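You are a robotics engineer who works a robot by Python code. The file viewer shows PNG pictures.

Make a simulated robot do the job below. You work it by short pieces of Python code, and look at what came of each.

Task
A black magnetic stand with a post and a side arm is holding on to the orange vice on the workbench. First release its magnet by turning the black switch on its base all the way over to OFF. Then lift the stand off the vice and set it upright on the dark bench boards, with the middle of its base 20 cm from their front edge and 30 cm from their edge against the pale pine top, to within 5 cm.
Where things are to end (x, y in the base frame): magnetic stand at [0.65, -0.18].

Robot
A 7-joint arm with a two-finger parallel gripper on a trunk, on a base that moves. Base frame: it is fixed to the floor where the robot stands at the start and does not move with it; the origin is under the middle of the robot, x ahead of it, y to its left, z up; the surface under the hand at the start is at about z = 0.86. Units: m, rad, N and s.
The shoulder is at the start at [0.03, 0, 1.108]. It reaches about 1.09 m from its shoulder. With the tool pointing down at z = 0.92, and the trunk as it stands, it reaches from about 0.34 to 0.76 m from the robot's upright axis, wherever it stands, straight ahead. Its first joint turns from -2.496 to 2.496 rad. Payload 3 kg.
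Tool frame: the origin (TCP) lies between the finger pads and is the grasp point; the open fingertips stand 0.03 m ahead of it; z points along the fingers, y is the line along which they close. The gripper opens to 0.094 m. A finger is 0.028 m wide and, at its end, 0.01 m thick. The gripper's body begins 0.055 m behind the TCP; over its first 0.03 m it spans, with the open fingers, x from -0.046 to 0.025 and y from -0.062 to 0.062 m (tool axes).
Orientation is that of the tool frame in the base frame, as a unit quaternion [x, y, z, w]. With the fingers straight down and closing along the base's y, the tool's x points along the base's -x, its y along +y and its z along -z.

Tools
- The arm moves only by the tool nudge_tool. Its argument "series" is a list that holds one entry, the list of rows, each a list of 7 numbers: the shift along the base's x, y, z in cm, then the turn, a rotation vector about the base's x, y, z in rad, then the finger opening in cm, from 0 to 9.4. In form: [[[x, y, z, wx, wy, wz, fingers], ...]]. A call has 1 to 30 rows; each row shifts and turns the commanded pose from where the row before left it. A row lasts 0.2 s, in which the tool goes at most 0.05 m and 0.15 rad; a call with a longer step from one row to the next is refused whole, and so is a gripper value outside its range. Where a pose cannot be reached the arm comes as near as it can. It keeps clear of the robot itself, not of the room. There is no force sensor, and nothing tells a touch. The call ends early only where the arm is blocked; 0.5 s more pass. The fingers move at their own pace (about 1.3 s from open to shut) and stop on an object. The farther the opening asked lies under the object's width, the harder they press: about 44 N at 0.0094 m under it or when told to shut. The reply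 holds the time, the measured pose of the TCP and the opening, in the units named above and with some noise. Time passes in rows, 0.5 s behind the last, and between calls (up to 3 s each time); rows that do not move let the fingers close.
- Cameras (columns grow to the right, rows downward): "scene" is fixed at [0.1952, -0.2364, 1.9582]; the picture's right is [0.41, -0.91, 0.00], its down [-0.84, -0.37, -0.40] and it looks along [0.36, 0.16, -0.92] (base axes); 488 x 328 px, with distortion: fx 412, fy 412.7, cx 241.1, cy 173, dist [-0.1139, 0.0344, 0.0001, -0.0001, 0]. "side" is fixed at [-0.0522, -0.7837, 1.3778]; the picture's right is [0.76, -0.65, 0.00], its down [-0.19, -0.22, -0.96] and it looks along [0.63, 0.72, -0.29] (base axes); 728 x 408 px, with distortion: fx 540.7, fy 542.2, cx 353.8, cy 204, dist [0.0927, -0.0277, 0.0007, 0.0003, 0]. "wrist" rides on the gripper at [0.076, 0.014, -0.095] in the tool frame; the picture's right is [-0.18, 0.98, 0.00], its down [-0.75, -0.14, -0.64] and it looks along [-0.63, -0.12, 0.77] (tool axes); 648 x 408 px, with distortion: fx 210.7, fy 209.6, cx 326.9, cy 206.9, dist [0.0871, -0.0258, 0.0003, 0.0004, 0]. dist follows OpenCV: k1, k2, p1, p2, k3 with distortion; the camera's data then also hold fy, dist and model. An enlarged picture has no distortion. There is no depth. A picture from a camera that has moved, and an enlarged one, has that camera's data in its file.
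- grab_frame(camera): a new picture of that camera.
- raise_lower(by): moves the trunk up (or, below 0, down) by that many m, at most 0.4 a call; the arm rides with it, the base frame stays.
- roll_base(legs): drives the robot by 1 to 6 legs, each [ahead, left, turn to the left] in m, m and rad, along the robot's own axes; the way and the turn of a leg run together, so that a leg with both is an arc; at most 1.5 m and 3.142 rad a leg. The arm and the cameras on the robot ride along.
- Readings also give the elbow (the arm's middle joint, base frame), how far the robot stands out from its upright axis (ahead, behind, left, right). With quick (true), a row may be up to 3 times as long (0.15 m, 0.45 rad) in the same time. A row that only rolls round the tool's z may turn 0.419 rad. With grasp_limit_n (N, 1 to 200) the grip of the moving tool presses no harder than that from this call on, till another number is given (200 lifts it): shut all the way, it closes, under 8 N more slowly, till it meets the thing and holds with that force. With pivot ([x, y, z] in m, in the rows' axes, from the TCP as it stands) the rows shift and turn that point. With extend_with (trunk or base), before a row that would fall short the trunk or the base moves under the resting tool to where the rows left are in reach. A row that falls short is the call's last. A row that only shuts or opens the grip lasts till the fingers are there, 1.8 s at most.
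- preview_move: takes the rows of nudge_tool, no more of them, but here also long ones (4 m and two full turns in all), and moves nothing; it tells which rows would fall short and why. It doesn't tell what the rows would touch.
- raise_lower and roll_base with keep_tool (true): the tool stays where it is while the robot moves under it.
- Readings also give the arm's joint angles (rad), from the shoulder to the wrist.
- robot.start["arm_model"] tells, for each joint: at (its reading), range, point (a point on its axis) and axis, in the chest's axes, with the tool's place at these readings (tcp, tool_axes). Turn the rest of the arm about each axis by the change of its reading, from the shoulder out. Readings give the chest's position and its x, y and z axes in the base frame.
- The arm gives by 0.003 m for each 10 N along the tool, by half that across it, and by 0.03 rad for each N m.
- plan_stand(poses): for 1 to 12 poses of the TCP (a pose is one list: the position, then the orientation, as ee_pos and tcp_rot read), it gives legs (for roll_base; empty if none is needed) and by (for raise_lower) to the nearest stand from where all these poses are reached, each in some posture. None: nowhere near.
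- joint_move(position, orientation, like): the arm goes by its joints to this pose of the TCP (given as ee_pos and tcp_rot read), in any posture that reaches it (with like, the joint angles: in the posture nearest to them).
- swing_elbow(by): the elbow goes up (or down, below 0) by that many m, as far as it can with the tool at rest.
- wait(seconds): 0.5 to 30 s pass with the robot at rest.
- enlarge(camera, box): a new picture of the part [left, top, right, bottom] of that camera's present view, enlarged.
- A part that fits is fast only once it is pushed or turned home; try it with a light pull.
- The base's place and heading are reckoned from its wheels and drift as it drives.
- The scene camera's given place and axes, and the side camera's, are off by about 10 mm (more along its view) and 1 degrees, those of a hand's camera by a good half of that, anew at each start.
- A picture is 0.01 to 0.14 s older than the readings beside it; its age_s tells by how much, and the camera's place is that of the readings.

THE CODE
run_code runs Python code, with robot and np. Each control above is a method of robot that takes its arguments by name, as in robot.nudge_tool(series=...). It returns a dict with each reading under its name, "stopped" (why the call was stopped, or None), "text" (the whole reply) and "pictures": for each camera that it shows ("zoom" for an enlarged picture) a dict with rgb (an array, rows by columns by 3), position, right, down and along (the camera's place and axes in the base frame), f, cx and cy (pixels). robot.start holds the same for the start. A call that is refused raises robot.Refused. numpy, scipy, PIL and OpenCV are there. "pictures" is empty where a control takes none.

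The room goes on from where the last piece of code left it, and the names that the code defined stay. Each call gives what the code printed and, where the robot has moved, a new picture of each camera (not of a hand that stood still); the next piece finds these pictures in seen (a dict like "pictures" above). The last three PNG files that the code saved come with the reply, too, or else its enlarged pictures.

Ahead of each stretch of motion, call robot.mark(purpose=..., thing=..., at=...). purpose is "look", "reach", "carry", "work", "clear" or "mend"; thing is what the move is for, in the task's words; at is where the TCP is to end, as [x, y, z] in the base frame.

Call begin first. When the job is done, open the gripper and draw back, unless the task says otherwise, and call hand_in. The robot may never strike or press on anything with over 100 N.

Request:
begin()

```text
The code runs in /workdir/runs/start0.
t: 0.0
ee_pos: [0.5585, 0.1083, 1.2506]
tcp_rot: [0.001, 1.0, 0.0, -0.001]
gripper_width: 0.0942
joint angles: [-0.267, 0.183, 0.054, 0.305, -0.094, 0.457, 0.23]
elbow: [0.3509, 0.0575, 1.5729]
trunk travel left (down, up): [-0.2, 0.19]
robot x, y, heading: [0.0002, -0.0006, -0.001]
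stands out: [0.621, 0.265, 0.235, 0.235]
chest position: [0.0031, 0.0006, 1.1922]
chest axes: [[1.0, 0.0, -0.0023], [0.0, 1.0, -0.0012], [0.0023, 0.0012, 1.0]]
at 0 s; pictures: scene, wrist, side
```

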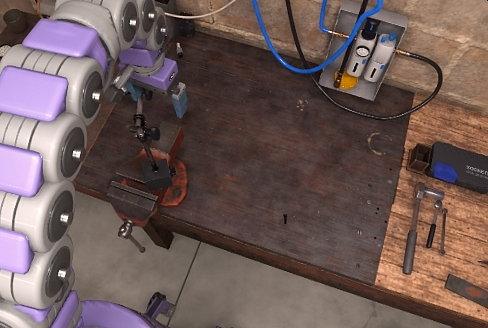

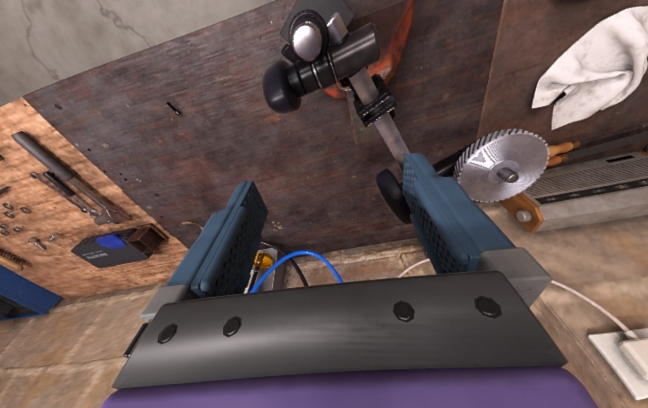

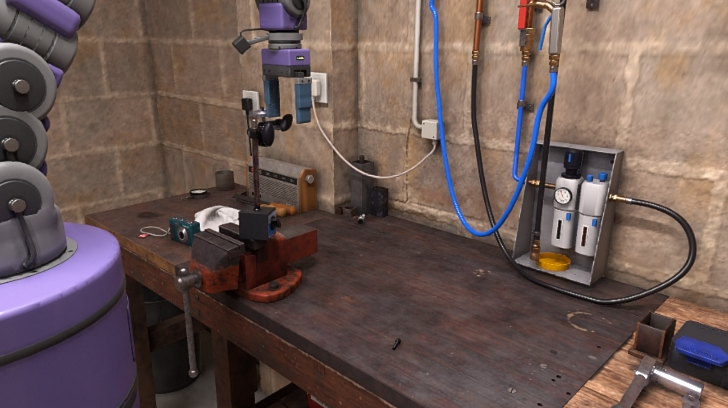

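```python
from PIL import Image
print(robot.start.keys())
print(robot.start['arm_model'])
for k,p in robot.start['pictures'].items():
    print(k,{a:b for a,b in p.items() if a!='rgb'})
r1=robot.enlarge(camera='side',box=[180,80,340,320])
r2=robot.enlarge(camera='side',box=[220,190,300,260])
r3=robot.enlarge(camera='scene',box=[100,100,200,230])
for r in (r1,r2,r3): print({a:b for a,b in r['pictures']['zoom'].items() if a!='rgb'}, r['pictures']['zoom']['rgb'].shape)
```

```text
dict_keys(['stopped', 'text', 't', 'ee_pos', 'tcp_rot', 'gripper_width', 'joint angles', 'elbow', 'trunk travel left (down, up)', 'robot x, y, heading', 'stands out', 'chest position', 'chest axes', 'pictures', 'arm_model'])
{'at': [-0.26721, 0.18256, 0.05376, 0.30526, -0.09372, 0.45658, 0.22969], 'range': [[-2.46091, 2.46091], [-0.41888, 0.64577], [-0.62832, 0.62832], [-0.29671, 0.64577], [-2.86234, 2.86234], [-0.68068, 0.68068], [-3.00197, 3.00197]], 'point': [[0.0274, -0.0013, -0.0841], [0.0623, 0.0081, 0.1318], [0.1315, 0.0232, 0.2483], [0.3465, 0.0563, 0.3853], [0.4116, 0.0715, 0.3719], [0.5519, 0.1044, 0.2574], [0.5521, 0.1045, 0.1974]], 'axis': [[0.0023, 0.0012, -1.0], [-0.7922, 2.8935, 0.0016], [1.649, 0.4521, -1.0375], [-0.8352, 3.8943, 0.3694], [0.9548, 0.2234, -0.1962], [-0.6831, 2.9212, 0.0017], [0.0033, 0.0013, -1.0]], 'slides': [False, False, False, False, False, False, False], 'tcp': [0.5525, 0.1047, 0.0624], 'tool_axes': [[-1.0, 0.0, -0.0033], [-0.0001, 1.0, 0.0013], [0.0033, 0.0013, -1.0]]}
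scene {'position': array([ 0.1952, -0.2364,  1.9582]), 'right': array([ 0.4059, -0.9139,  0.    ]), 'down': array([-0.8383, -0.3723, -0.3983]), 'along': array([ 0.364 ,  0.1616, -0.9173]), 'f': 412.0, 'cx': 241.1, 'cy': 173.0, 'fy': 412.7, 'dist': array([-1.139e-01,  3.440e-02,  1.000e-04, -1.000e-04,  0.000e+00]), 'model': 'radial', 'age_s': 0.105}
wrist {'position': array([0.4819, 0.1224, 1.3469]), 'right': array([ 1.855e-01,  9.826e-01, -5.000e-04]), 'down': array([ 0.7545, -0.142 ,  0.6407]), 'along': array([ 0.6296, -0.1192, -0.7677]), 'f': 210.7, 'cx': 326.9, 'cy': 206.9, 'fy': 209.6, 'dist': array([ 0.0871, -0.0258,  0.0003,  0.0004,  0.    ]), 'model': 'radial', 'age_s': 0.114}
side {'position': array([-0.0522, -0.7837,  1.3778]), 'right': array([ 0.7565, -0.654 ,  0.    ]), 'down': array([-0.192 , -0.2221, -0.9559]), 'along': array([ 0.6252,  0.7231, -0.2936]), 'f': 540.7, 'cx': 353.8, 'cy': 204.0, 'fy': 542.2, 'dist': array([ 0.0927, -0.0277,  0.0007,  0.0003,  0.    ]), 'model': 'radial', 'age_s': 0.095}
{'position': array([-0.0522, -0.7837,  1.3778]), 'right': array([ 0.7565, -0.654 ,  0.    ]), 'down': array([-0.192 , -0.2221, -0.9559]), 'along': array([ 0.6252,  0.7231, -0.2936]), 'f': 927.6, 'cx': 523.5, 'cy': 211.1, 'age_s': 0.095} (409, 728, 3)
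{'position': array([-0.0522, -0.7837,  1.3778]), 'right': array([ 0.7565, -0.654 ,  0.    ]), 'down': array([-0.192 , -0.2221, -0.9559]), 'along': array([ 0.6252,  0.7231, -0.2936]), 'f': 3169.8, 'cx': 911.6, 'cy': 82.0, 'age_s': 0.095} (409, 728, 3)
{'position': array([ 0.1952, -0.2364,  1.9582]), 'right': array([ 0.4059, -0.9139,  0.    ]), 'down': array([-0.8383, -0.3723, -0.3983]), 'along': array([ 0.364 ,  0.1616, -0.9173]), 'f': 1023.4, 'cx': 473.2, 'cy': 183.9, 'age_s': 0.105} (327, 488, 3)
at 0 s; pictures: 002_zoom.png, 003_zoom.png, 004_zoom.png
```

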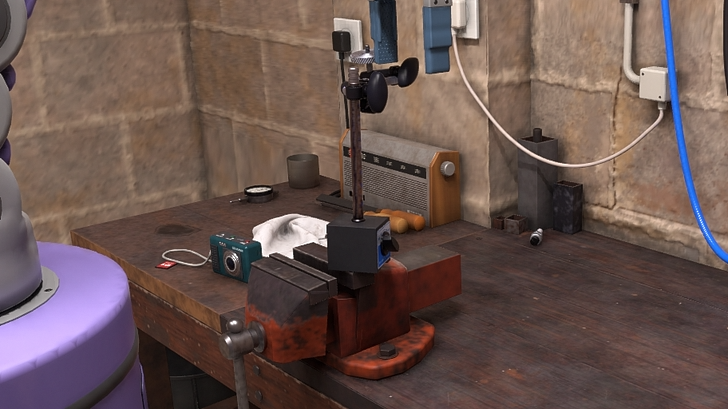

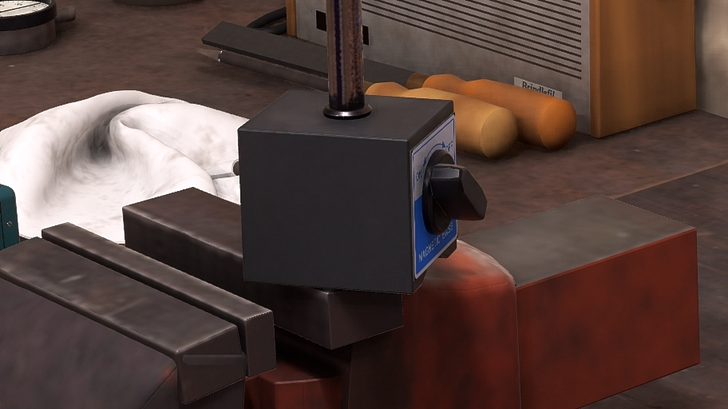

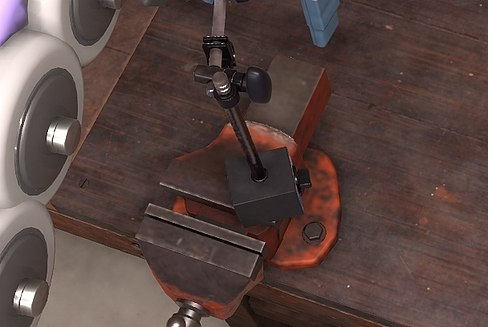

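```python
import cv2
Z={}
def zoom(name,cam,box,scale=1.5):
    r=robot.enlarge(camera=cam,box=box); p=r['pictures']['zoom']; Z[name]=p
    im=Image.fromarray(p['rgb']); 
    im=im.resize((int(im.width*scale),int(im.height*scale)),Image.LANCZOS); im.save(name+'.png'); p['scale']=scale
    print(name,p['f'],p['cx'],p['cy'],im.size)
    return p
zoom('a1','side',[250,205,285,245],2)
zoom('a2','scene',[130,150,185,195],2)
zoom('a3','side',[225,90,315,160],2)
```

```text
a1 5550.3 1247.4 -9.9 (1456, 818)
a2 2979.1 852.1 167.2 (976, 654)
a3 3177.1 853.6 665.1 (1456, 818)
at 0 s; pictures: a1.png, a2.png, a3.png
```

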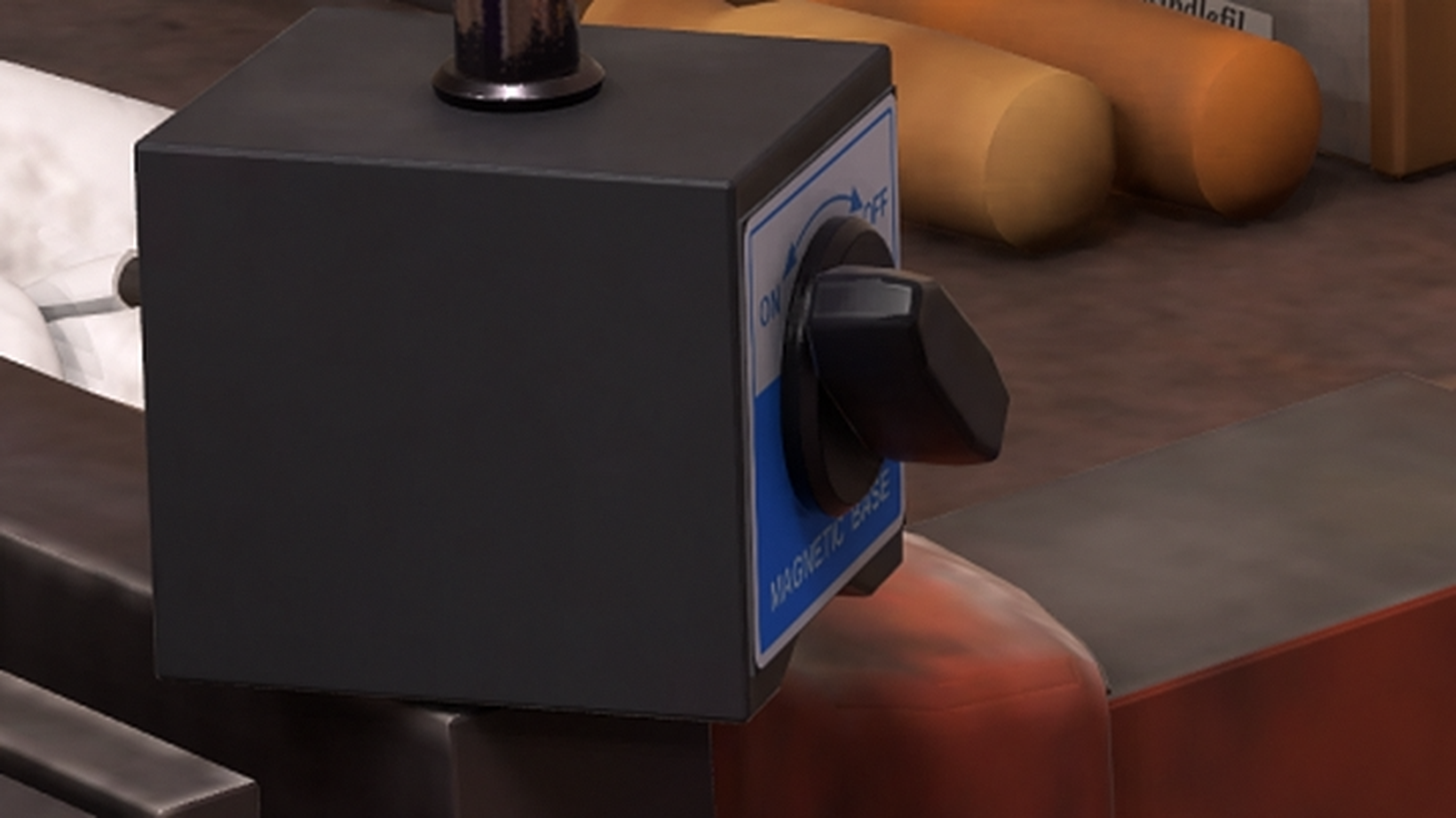

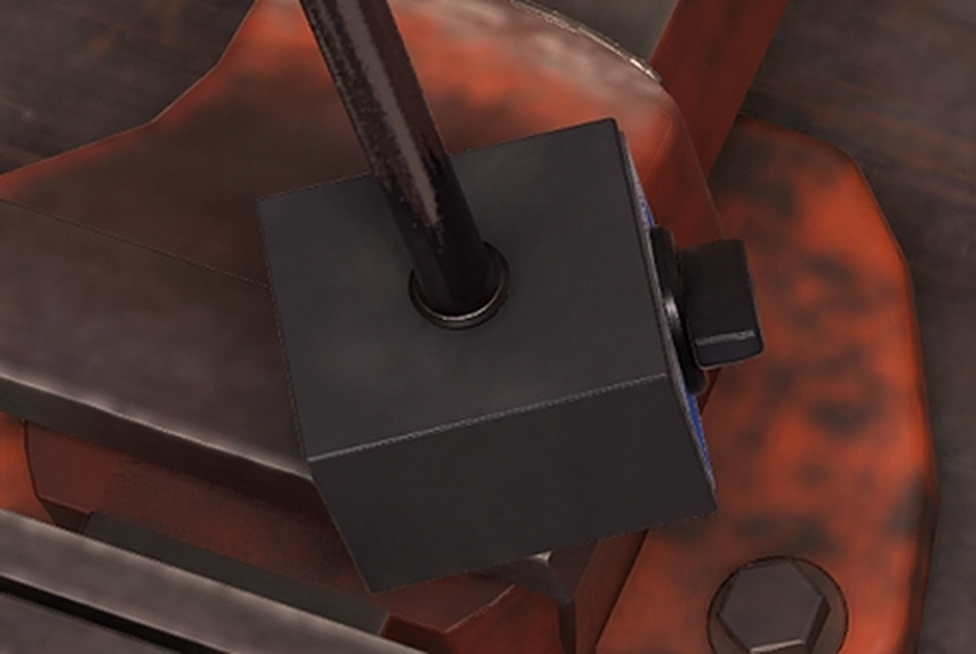

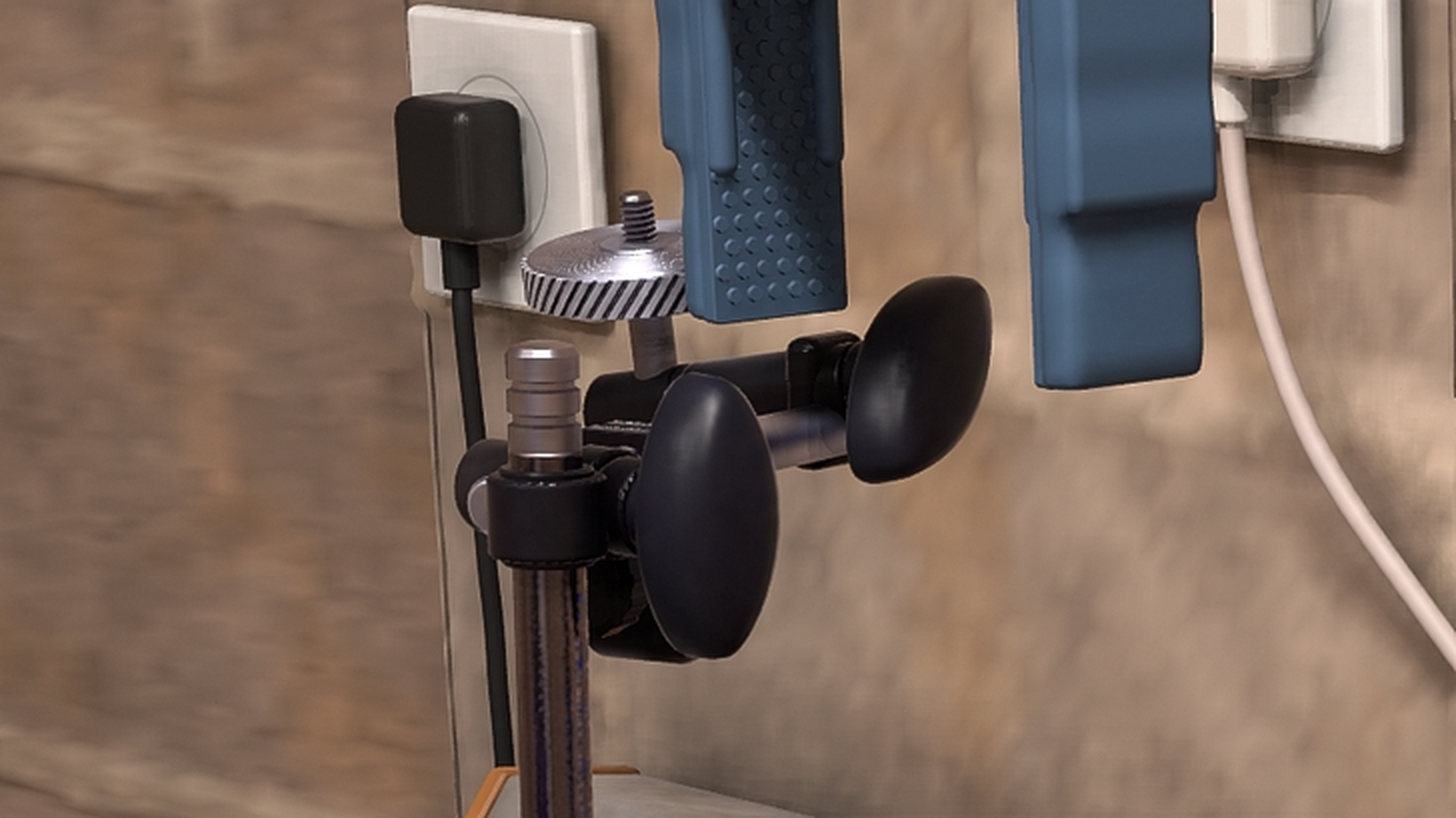

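```python
from scipy.spatial.transform import Rotation as R
from scipy.optimize import least_squares
np.set_printoptions(precision=4,suppress=True)
def ray(p,u,v):
    s=p.get('scale',1)
    u=(u+.5)/s-.5; v=(v+.5)/s-.5
    if 'dist' in p:
        K=np.array([[p['f'],0,p['cx']],[0,p['fy'],p['cy']],[0,0,1]])
        x,y=cv2.undistortPoints(np.array([[[u,v]]],float),K,np.array(p['dist']))[0,0]
    else:
        x=(u-p['cx'])/p['f']; y=(v-p['cy'])/p['f']
    d=x*p['right']+y*p['down']+p['along']
    return np.array(p['position']),d/np.linalg.norm(d)
def proj(p,X):
    d=np.array(X)-p['position']; z=d@p['along']; x=d@p['right']/z; y=d@p['down']/z
    if 'dist' in p:
        k=p['dist']; r2=x*x+y*y; c=1+k[0]*r2+k[1]*r2*r2
        u=p['f']*x*c+p['cx']; v=p['fy']*y*c+p['cy']
    else: u=p['f']*x+p['cx']; v=p['f']*y+p['cy']
    s=p.get('scale',1)
    return np.array([(u+.5)*s-.5,(v+.5)*s-.5])
def tri(*rs):
    A=np.zeros((3,3));b=np.zeros(3)
    for o,d in rs:
        M=np.eye(3)-np.outer(d,d);A+=M;b+=M@o
    X=np.linalg.solve(A,b)
    return X,[round(float(np.linalg.norm(np.cross(X-o,d))),4) for o,d in rs]
def atz(r,z):
    o,d=r; return o+d*(z-o[2])/d[2]
c={'top near left':((138,146),(308,460)),'top near right':((733,185),(664,376)),'top far right':((889,46),(612,118)),'top far left':((315,8),(258,201)),
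'bot near left':((157,678),(372,591)),'bot near right':((748,720),(716,509)),'post':((519,80),(460,282))}
for k,(a,b) in c.items():
    print(k,tri(ray(Z['a1'],*a),ray(Z['a2'],*b)))
zoom('b1','scene',[110,40,210,140],2)
zoom('b2','wrist',[230,0,430,130],2)
zoom('b3','side',[220,0,340,130],2)
```

```text
top near left (array([0.4391, 0.125 , 1.0518]), [0.0024, 0.0024])
top near right (array([0.4763, 0.0787, 1.0514]), [0.0024, 0.0024])
top far right (array([0.5144, 0.1097, 1.0502]), [0.003, 0.003])
top far left (array([0.4768, 0.1563, 1.0507]), [0.0027, 0.0027])
bot near left (array([0.4368, 0.1241, 0.9984]), [0.0023, 0.0023])
bot near right (array([0.4742, 0.0771, 0.9984]), [0.0025, 0.0025])
post (array([0.4769, 0.1175, 1.0525]), [0.0027, 0.0027])
b1 1311.7 507.0 432.4 (976, 654)
b2 700.7 314.4 657.8 (1296, 822)
b3 1729.7 598.3 643.1 (1456, 818)
at 0 s; pictures: b1.png, b2.png, b3.png
```

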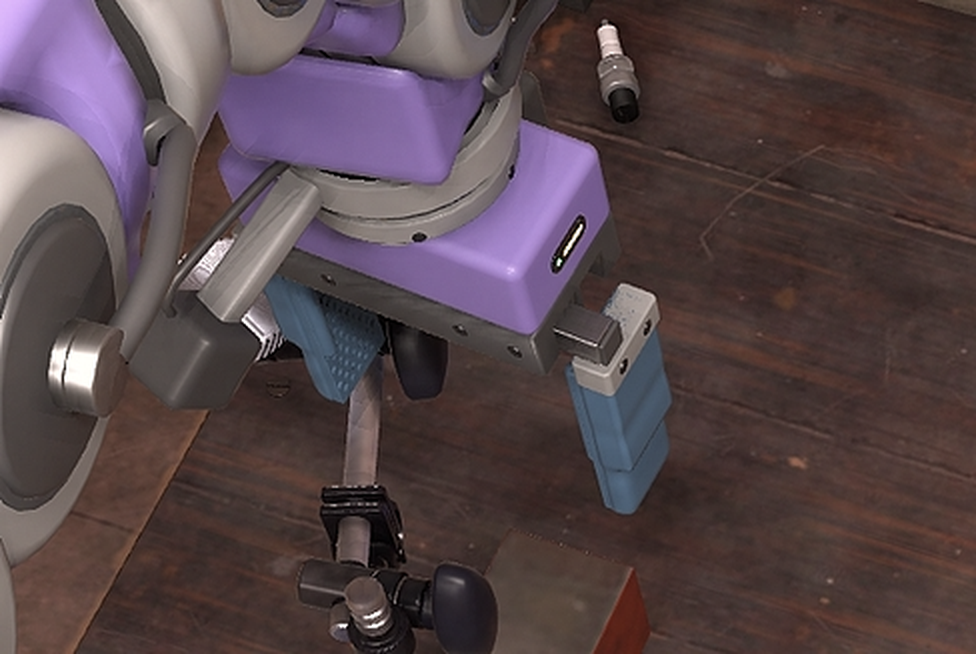

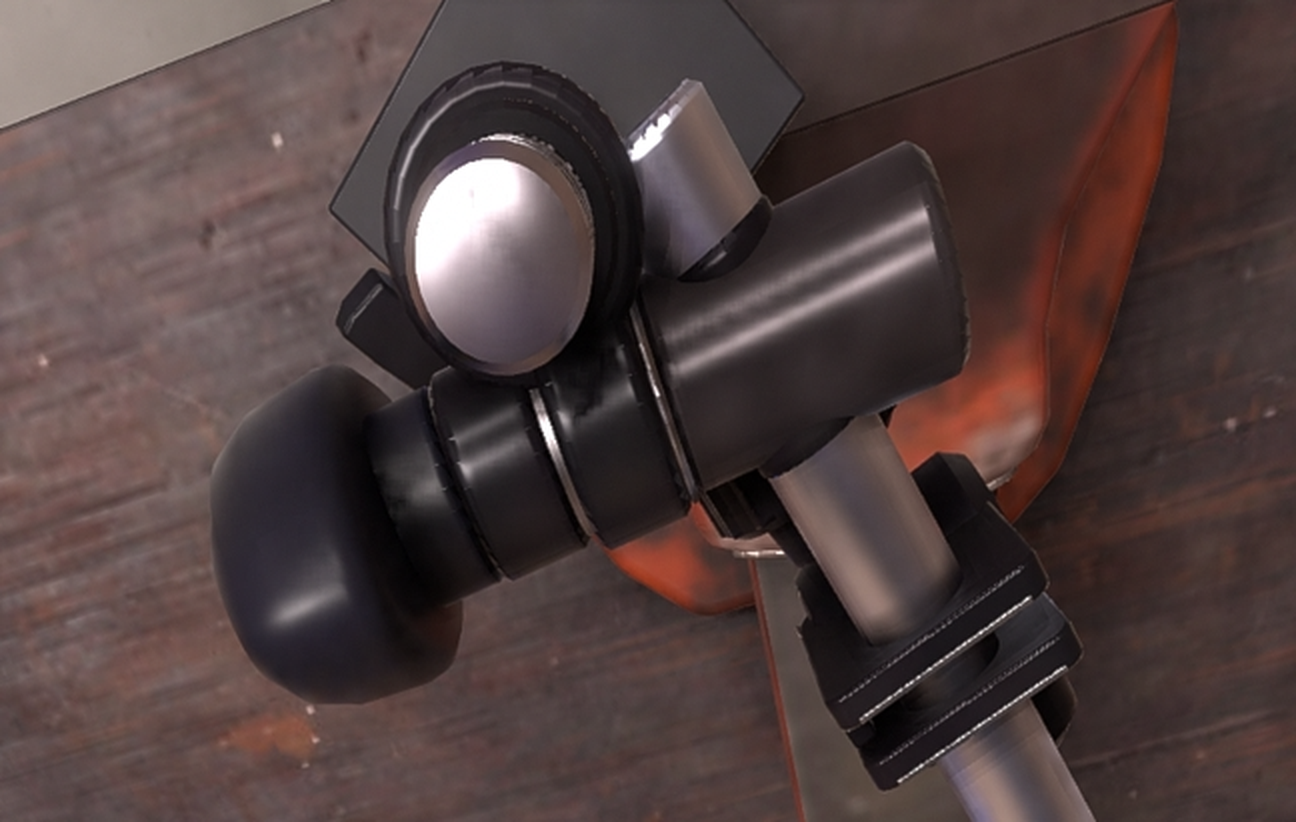

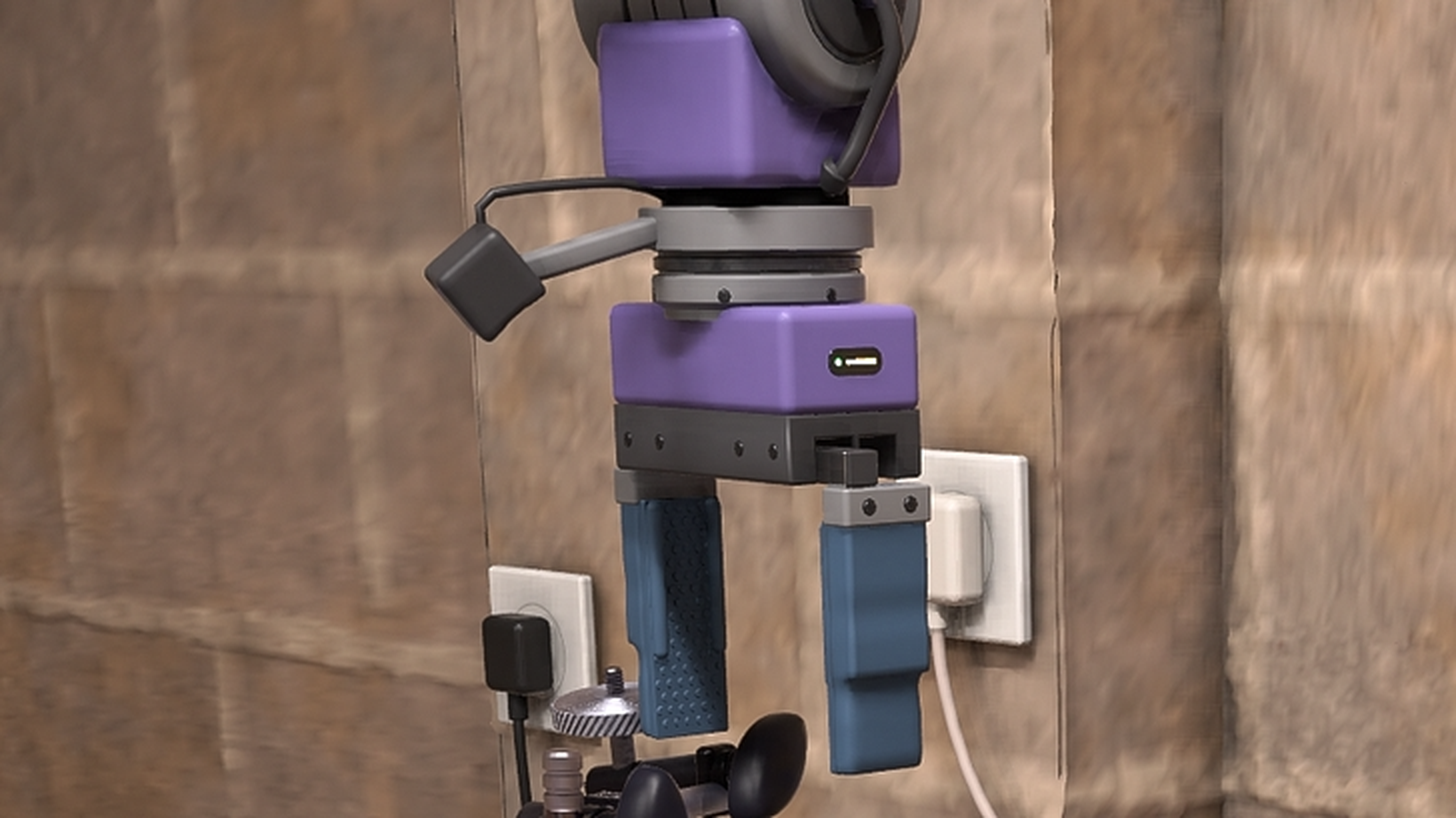

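```python
st=robot.start
P0=np.array(st['ee_pos']);R0=R.from_quat(st['tcp_rot'])
for nm in ('a3','b1'):
  print(nm)
  for y in (-.057,-.047,.047,.057):
    for x in (.013,-.013):
        X=P0+R0.apply([x,y,.03]); print(x,y,X,proj(Z[nm],X))
zoom('c1','wrist',[360,100,580,260],2)
zoom('c2','wrist',[0,60,300,320],2)
zoom('c3','scene',[60,130,488,328],2.5)
```

```text
a3
0.013 -0.057 [0.5453 0.0513 1.2206] [1123.6464  399.8398]
-0.013 -0.057 [0.5713 0.0513 1.2206] [1253.1736  384.2397]
0.013 -0.047 [0.5453 0.0613 1.2206] [1087.5281  392.6663]
-0.013 -0.047 [0.5713 0.0613 1.2206] [1216.7192  377.2853]
0.013 0.047 [0.5455 0.1553 1.2206] [771.2915 329.858 ]
-0.013 0.047 [0.5715 0.1553 1.2206] [897.1976 316.3305]
0.013 0.057 [0.5456 0.1653 1.2206] [739.9406 323.6313]
-0.013 0.057 [0.5716 0.1653 1.2206] [865.4875 310.2812]
b1
0.013 -0.057 [0.5453 0.0513 1.2206] [641.7826 535.7075]
-0.013 -0.057 [0.5713 0.0513 1.2206] [678.2379 472.9864]
0.013 -0.047 [0.5453 0.0613 1.2206] [614.3824 524.8222]
-0.013 -0.047 [0.5713 0.0613 1.2206] [651.0712 462.3393]
0.013 0.047 [0.5455 0.1553 1.2206] [361.8333 424.4917]
-0.013 0.047 [0.5715 0.1553 1.2206] [400.6207 364.1834]
0.013 0.057 [0.5456 0.1653 1.2206] [335.4883 414.0256]
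-0.013 0.057 [0.5716 0.1653 1.2206] [374.489 353.942]
c1 547.0 -25.0 273.1 (1296, 822)
c2 341.0 535.7 230.8 (1296, 822)
c3 448.2 204.3 128.3 (1220, 817)
at 0 s; pictures: c1.png, c2.png, c3.png
```

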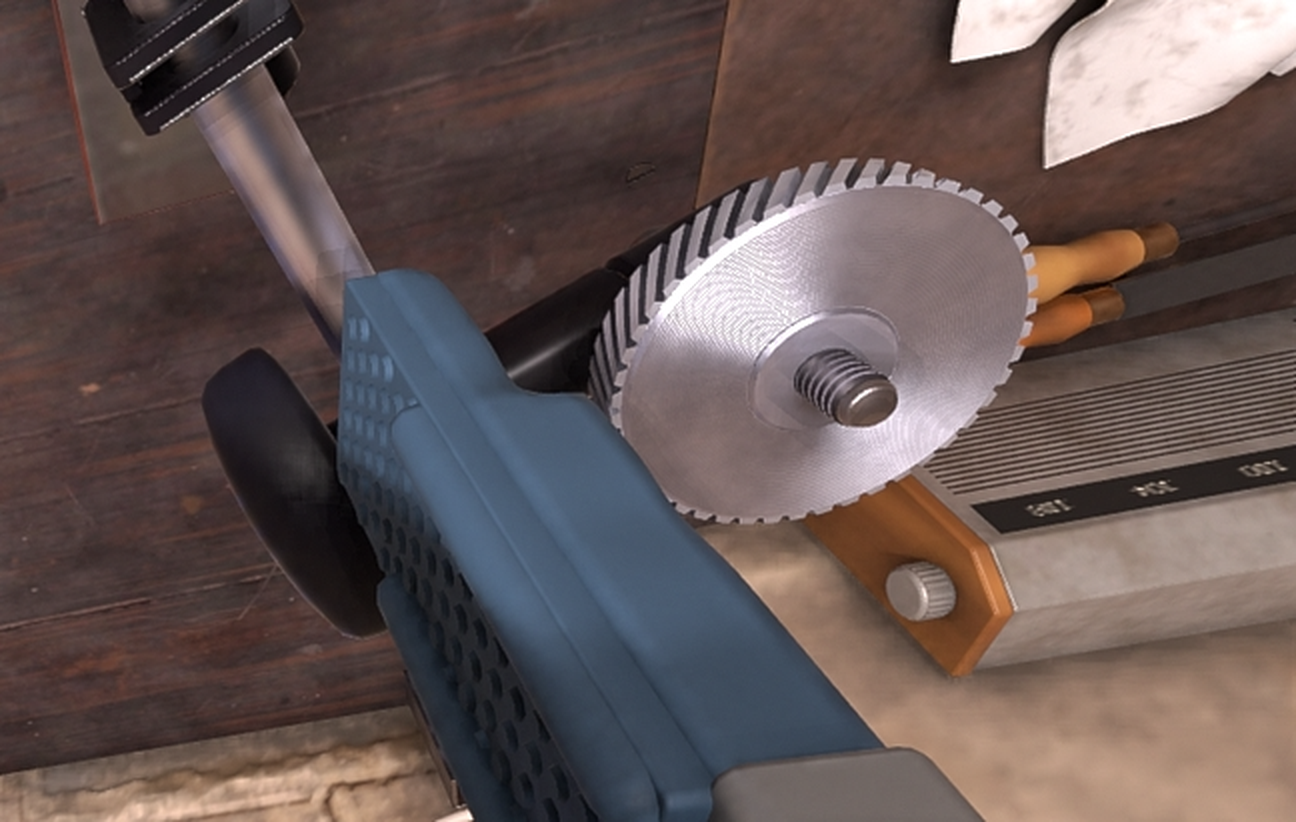

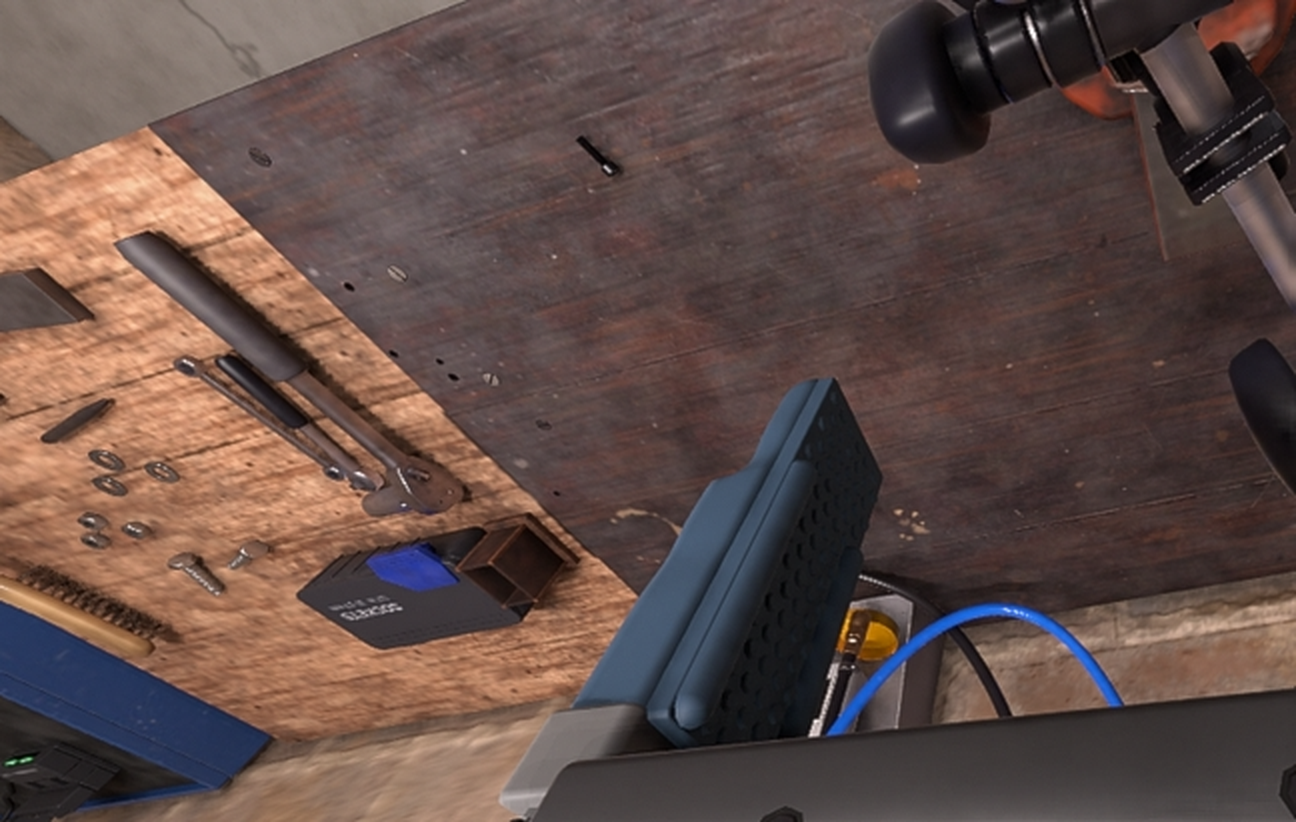

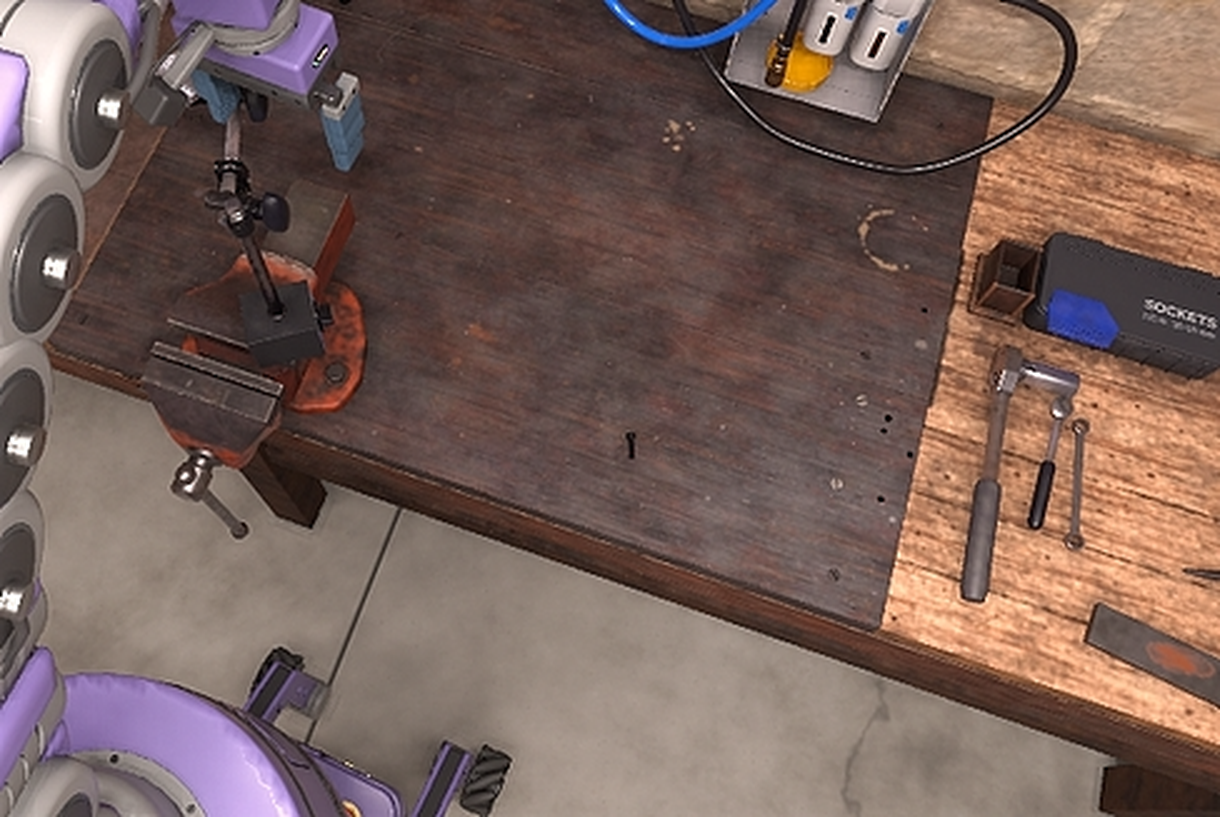

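```python
zoom('d1','side',[380,260,680,408],2)
zoom('d2','scene',[270,120,420,300],3)
zoom('d3','wrist',[10,80,200,200],2)
```

```text
d1 1353.3 -64.8 -103.7 (1456, 818)
d2 729.3 54.9 95.8 (1464, 981)
d3 749.9 1071.5 434.2 (1296, 822)
at 0 s; pictures: d1.png, d2.png, d3.png
```

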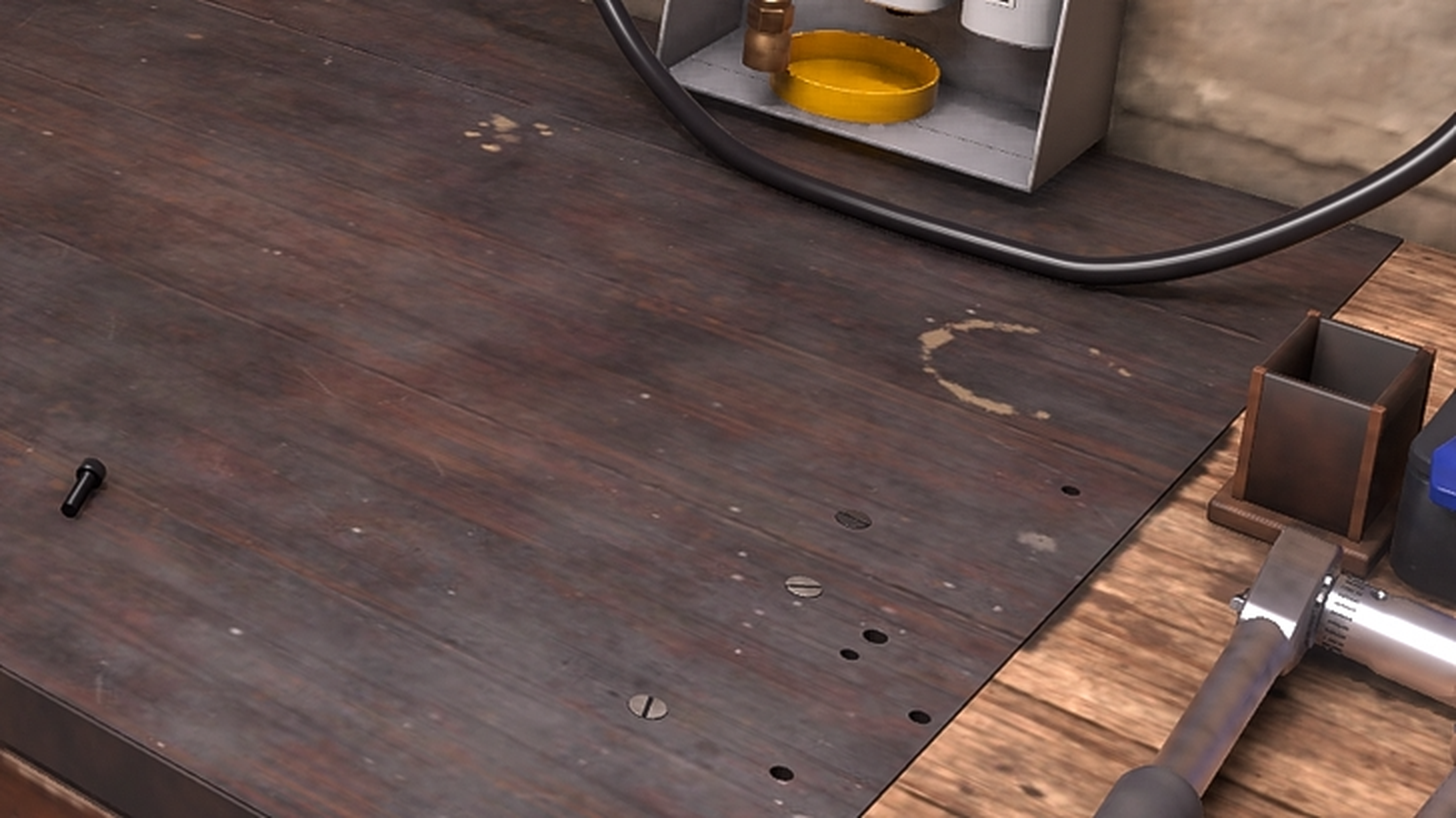

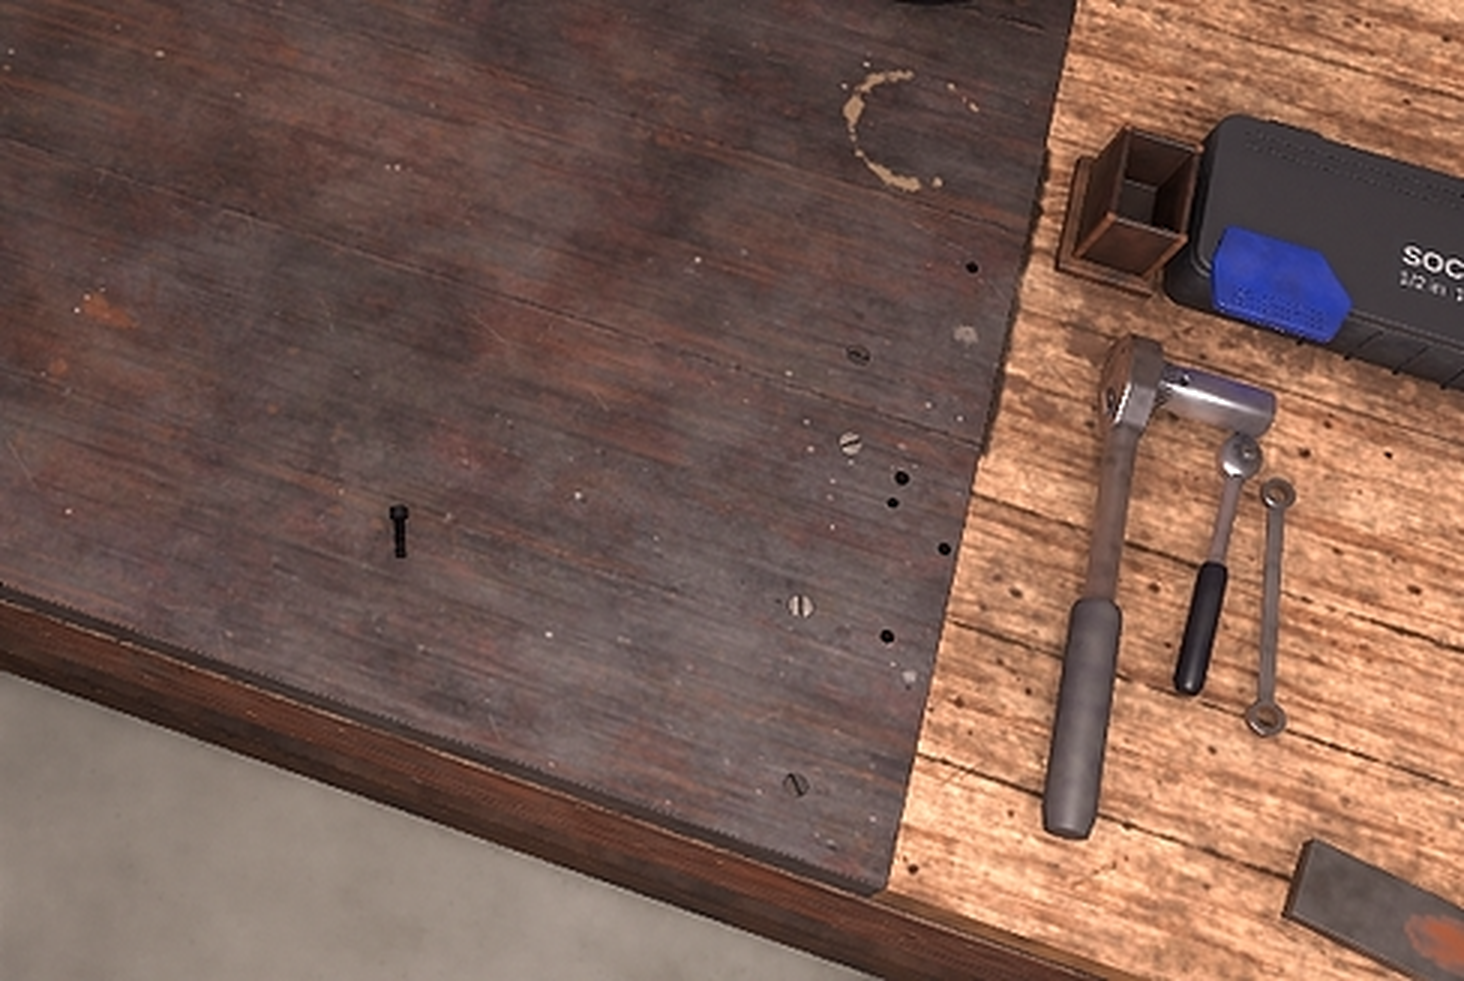

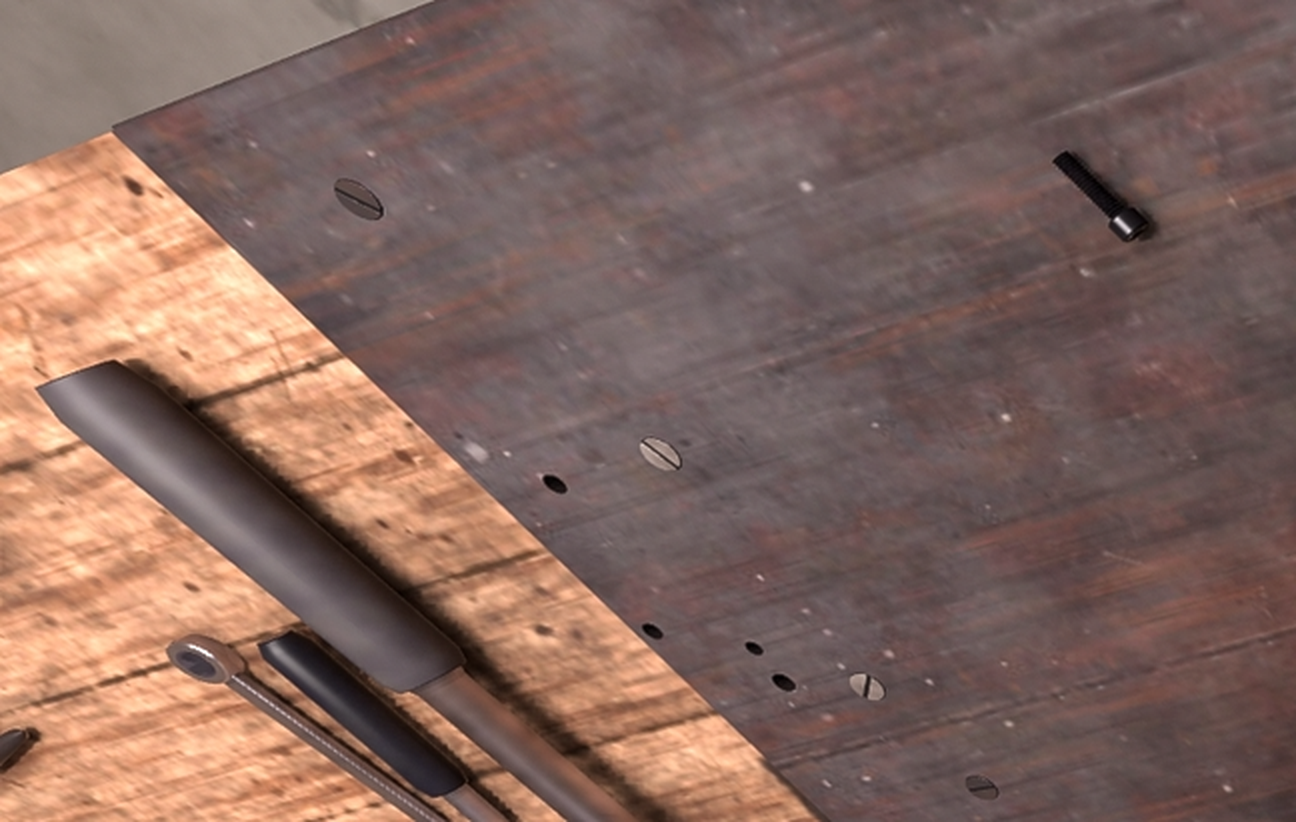

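```python
CAM={'a1':'side','a2':'scene','a3':'side','b1':'scene','b2':'wrist','b3':'side','c1':'wrist','c2':'wrist','c3':'scene','d1':'side','d2':'scene','d3':'wrist'}
TOOL={k:(P0,R0) for k in CAM}
obs={ # name: [(img,u,v)]
'tnl':[('a1',138,146),('a2',308,460)],
'tnr':[('a1',733,185),('a2',664,376)],
'tfr':[('a1',889,46),('a2',612,118)],
'tfl':[('a1',315,8),('a2',258,201),('b2',804,99)],
'bnl':[('a1',157,678),('a2',372,591)],
'bnr':[('a1',748,720),('a2',716,509)],
'posttop':[('a3',542,348),('b1',366,592),('b2',503,262)],
'screwtop':[('a3',638,195),('c1',868,402)],
's1':[('d1',647,707),('d2',800,606),('d3',660,453)],
's2':[('d1',803,587),('d2',850,443),('d3',868,686)],
's3':[('d1',853,519),('d2',858,354),('d3',982,787)],
'h1':[('d1',781,773),('d2',887,636),('d3',555,484)],
'h2':[('d1',919,717),('d2',944,549),('d3',652,631)],
'h3':[('d1',1070,490),('d2',972,267),('c2',556,493)],
'w1':[('d1',236,631),('d2',549,634),('d3',806,186)],
'w2':[('d1',357,530),('d2',578,495),('d3',1005,417)],
'w3':[('d1',645,396),('d2',697,260),('c2',654,425)],
's4':[('d2',795,784),('d3',359,199)],
'w4':[('d1',47,133),('d2',159,53),('c2',1048,343)],
'blob':[('d1',503,123),('c3',674,126),('c2',918,529)],
'cornerfar':[('d1',1402,239),('c3',993,98)],
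'boxc':[('d1',1031,191),('c3',877,122)],
}
obs['tnr'].append(('b2',330,208))
bench=['s1','s2','s3','h1','h2','h3','w1','w2','w3','s4','w4','blob','cornerfar']
# fingertip corners (tool frame); width parameter hw
tips=[(( 1,-.047),('a3',1036,386)),((-1,-.057),('a3',1202,372)),((1,-.057),('a3',1060,390)),
      ((1,.047),('a3',718,323)),((-1,.047),('a3',848,309)),((1,.057),('a3',688,316)),
      ((1,.047),('c1',347,279)),((-1,.047),('c1',338,468)),((1,-.047),('c2',834,378)),((-1,-.047),('c2',883,481)),
      ((1,-.057),('b1',630,516)),((1,-.047),('b1',606,508)),((1,.047),('b1',343,403))]
def corr(name,x):
    p=dict(Z[name]); c=CAM[name]; i={'scene':0,'side':6,'wrist':12}[c]
    t=x[i:i+3]; w=x[i+3:i+6]
    if c=='wrist':
        Rt=TOOL[name][1]; t=Rt.apply(t); w=Rt.apply(w)
    Q=R.from_rotvec(w)
    p['position']=p['position']+t
    for k in ('right','down','along'): p[k]=Q.apply(p[k])
    return p
def solve(verbose=True):
    global XC,PT
    names=list(obs)
    X0=np.concatenate([tri(*[ray(Z[i],u,v) for i,u,v in obs[n]])[0] for n in names])
    def res(x,lab=None):
        r=[]; C={k:corr(k,x) for k in CAM}; hw=x[18]; zb=x[19]
        def add(v,l): 
            r.extend(np.atleast_1d(v)); 
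            if lab is not None: lab.append((l,np.round(v,1)))
        def ob(i,X,u,v,l,sd=1.5):
            sig=np.hypot(sd, 0.0004*Z[i]['f']*Z[i]['scale']/np.linalg.norm(X-Z[i]['position']))
            add((proj(C[i],X)-[u,v])/sig,(l,i))
        for j,n in enumerate(names):
            X=x[20+3*j:23+3*j]
            for i,u,v in obs[n]: ob(i,X,u,v,n)
            if n in bench: add((X[2]-zb)/.0005,n+' z')
        for (sx,y),(i,u,v) in tips:
            Pt,Rt=TOOL[i]
            ob(i,Pt+Rt.apply([sx*hw,y,.03]),u,v,('tip',sx,y),3)
        for X,(i,u,v) in extra: ob(i,np.array(X),u,v,'extra',3)
        pt=lambda n:x[20+3*names.index(n):23+3*names.index(n)]
        for n in ('tnr','tfr','tfl'): add((pt(n)[2]-pt('tnl')[2])/.0005,'flat')
        add((pt('tnl')-pt('bnl'))[:2]/.0005,'v');add((pt('tnr')-pt('bnr'))[:2]/.0005,'v')
        add((pt('posttop')-(pt('tnl')+pt('tfr'))/2)[:2]/.001,'postv')
        add(x[:18]/np.array([.01]*3+[.015]*3+[.01]*3+[.015]*3+[.005]*3+[.008]*3),'prior')
        add((hw-.0135)/.001,'hw'); add((zb-.86)/.01,'zb')
        return np.array(r)
    s=least_squares(res,np.concatenate([np.zeros(18),[.0135,.86],X0]),loss='soft_l1',x_scale=.01)
    lab=[];res(s.x,lab)
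    XC=s.x[:20]; PT={n:s.x[20+3*j:23+3*j] for j,n in enumerate(names)}
    if verbose:
        for l,v in lab:
            if np.abs(v).max()>1.5: print(l,v)
        print(s.cost,XC)
        for n in names: print(n,PT[n])
extra=[]
solve()
```

```text
('w4', 'c2') [-22.6  14.7]
('blob', 'c2') [ 1.6 -0.1]
(('tip', 1, -0.057), 'a3') [2.4 0.2]
(('tip', -1, -0.047), 'c2') [ 0.7 -1.6]
flat -1.8
v [2.8 0. ]
v [ 1.6 -0.2]
postv [5.4 0.6]
prior [ 0.2  0.  -2.7  0.3 -0.4 -0.   0.2 -0.1  0.1 -0.   0.3 -0.4  0.2 -0.3
  2.  -0.4  0.4 -0.2]
62.46058768470423 [ 0.0017  0.0002 -0.0269  0.0047 -0.006  -0.0006  0.0025 -0.0009  0.0014
 -0.0003  0.0048 -0.0061  0.001  -0.0015  0.0098 -0.003   0.0036 -0.0013
  0.0135  0.8618]
tnl [0.442  0.1194 1.0508]
tnr [0.4784 0.0733 1.0509]
tfr [0.5162 0.1037 1.0499]
tfl [0.4792 0.1493 1.0506]
bnl [0.4406 0.1194 0.9976]
bnr [0.4776 0.0734 0.997 ]
posttop [0.4845 0.1122 1.2268]
screwtop [0.5619 0.2071 1.236 ]
s1 [ 0.5986 -0.4044  0.8618]
s2 [ 0.6924 -0.402   0.8618]
s3 [ 0.7421 -0.3916  0.8618]
h1 [ 0.6016 -0.4486  0.8616]
h2 [ 0.6571 -0.4622  0.8617]
h3 [ 0.8154 -0.4328  0.862 ]
w1 [ 0.5338 -0.2941  0.8618]
w2 [ 0.6086 -0.2829  0.8619]
w3 [ 0.7598 -0.2969  0.862 ]
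s4 [ 0.5123 -0.4284  0.8618]
w4 [0.7596 0.0205 0.8617]
blob [ 0.9237 -0.1128  0.8621]
cornerfar [ 1.1084 -0.4328  0.8619]
boxc [ 1.0122 -0.3188  0.8739]
at 0 s; pictures: none, as the robot has not moved
```

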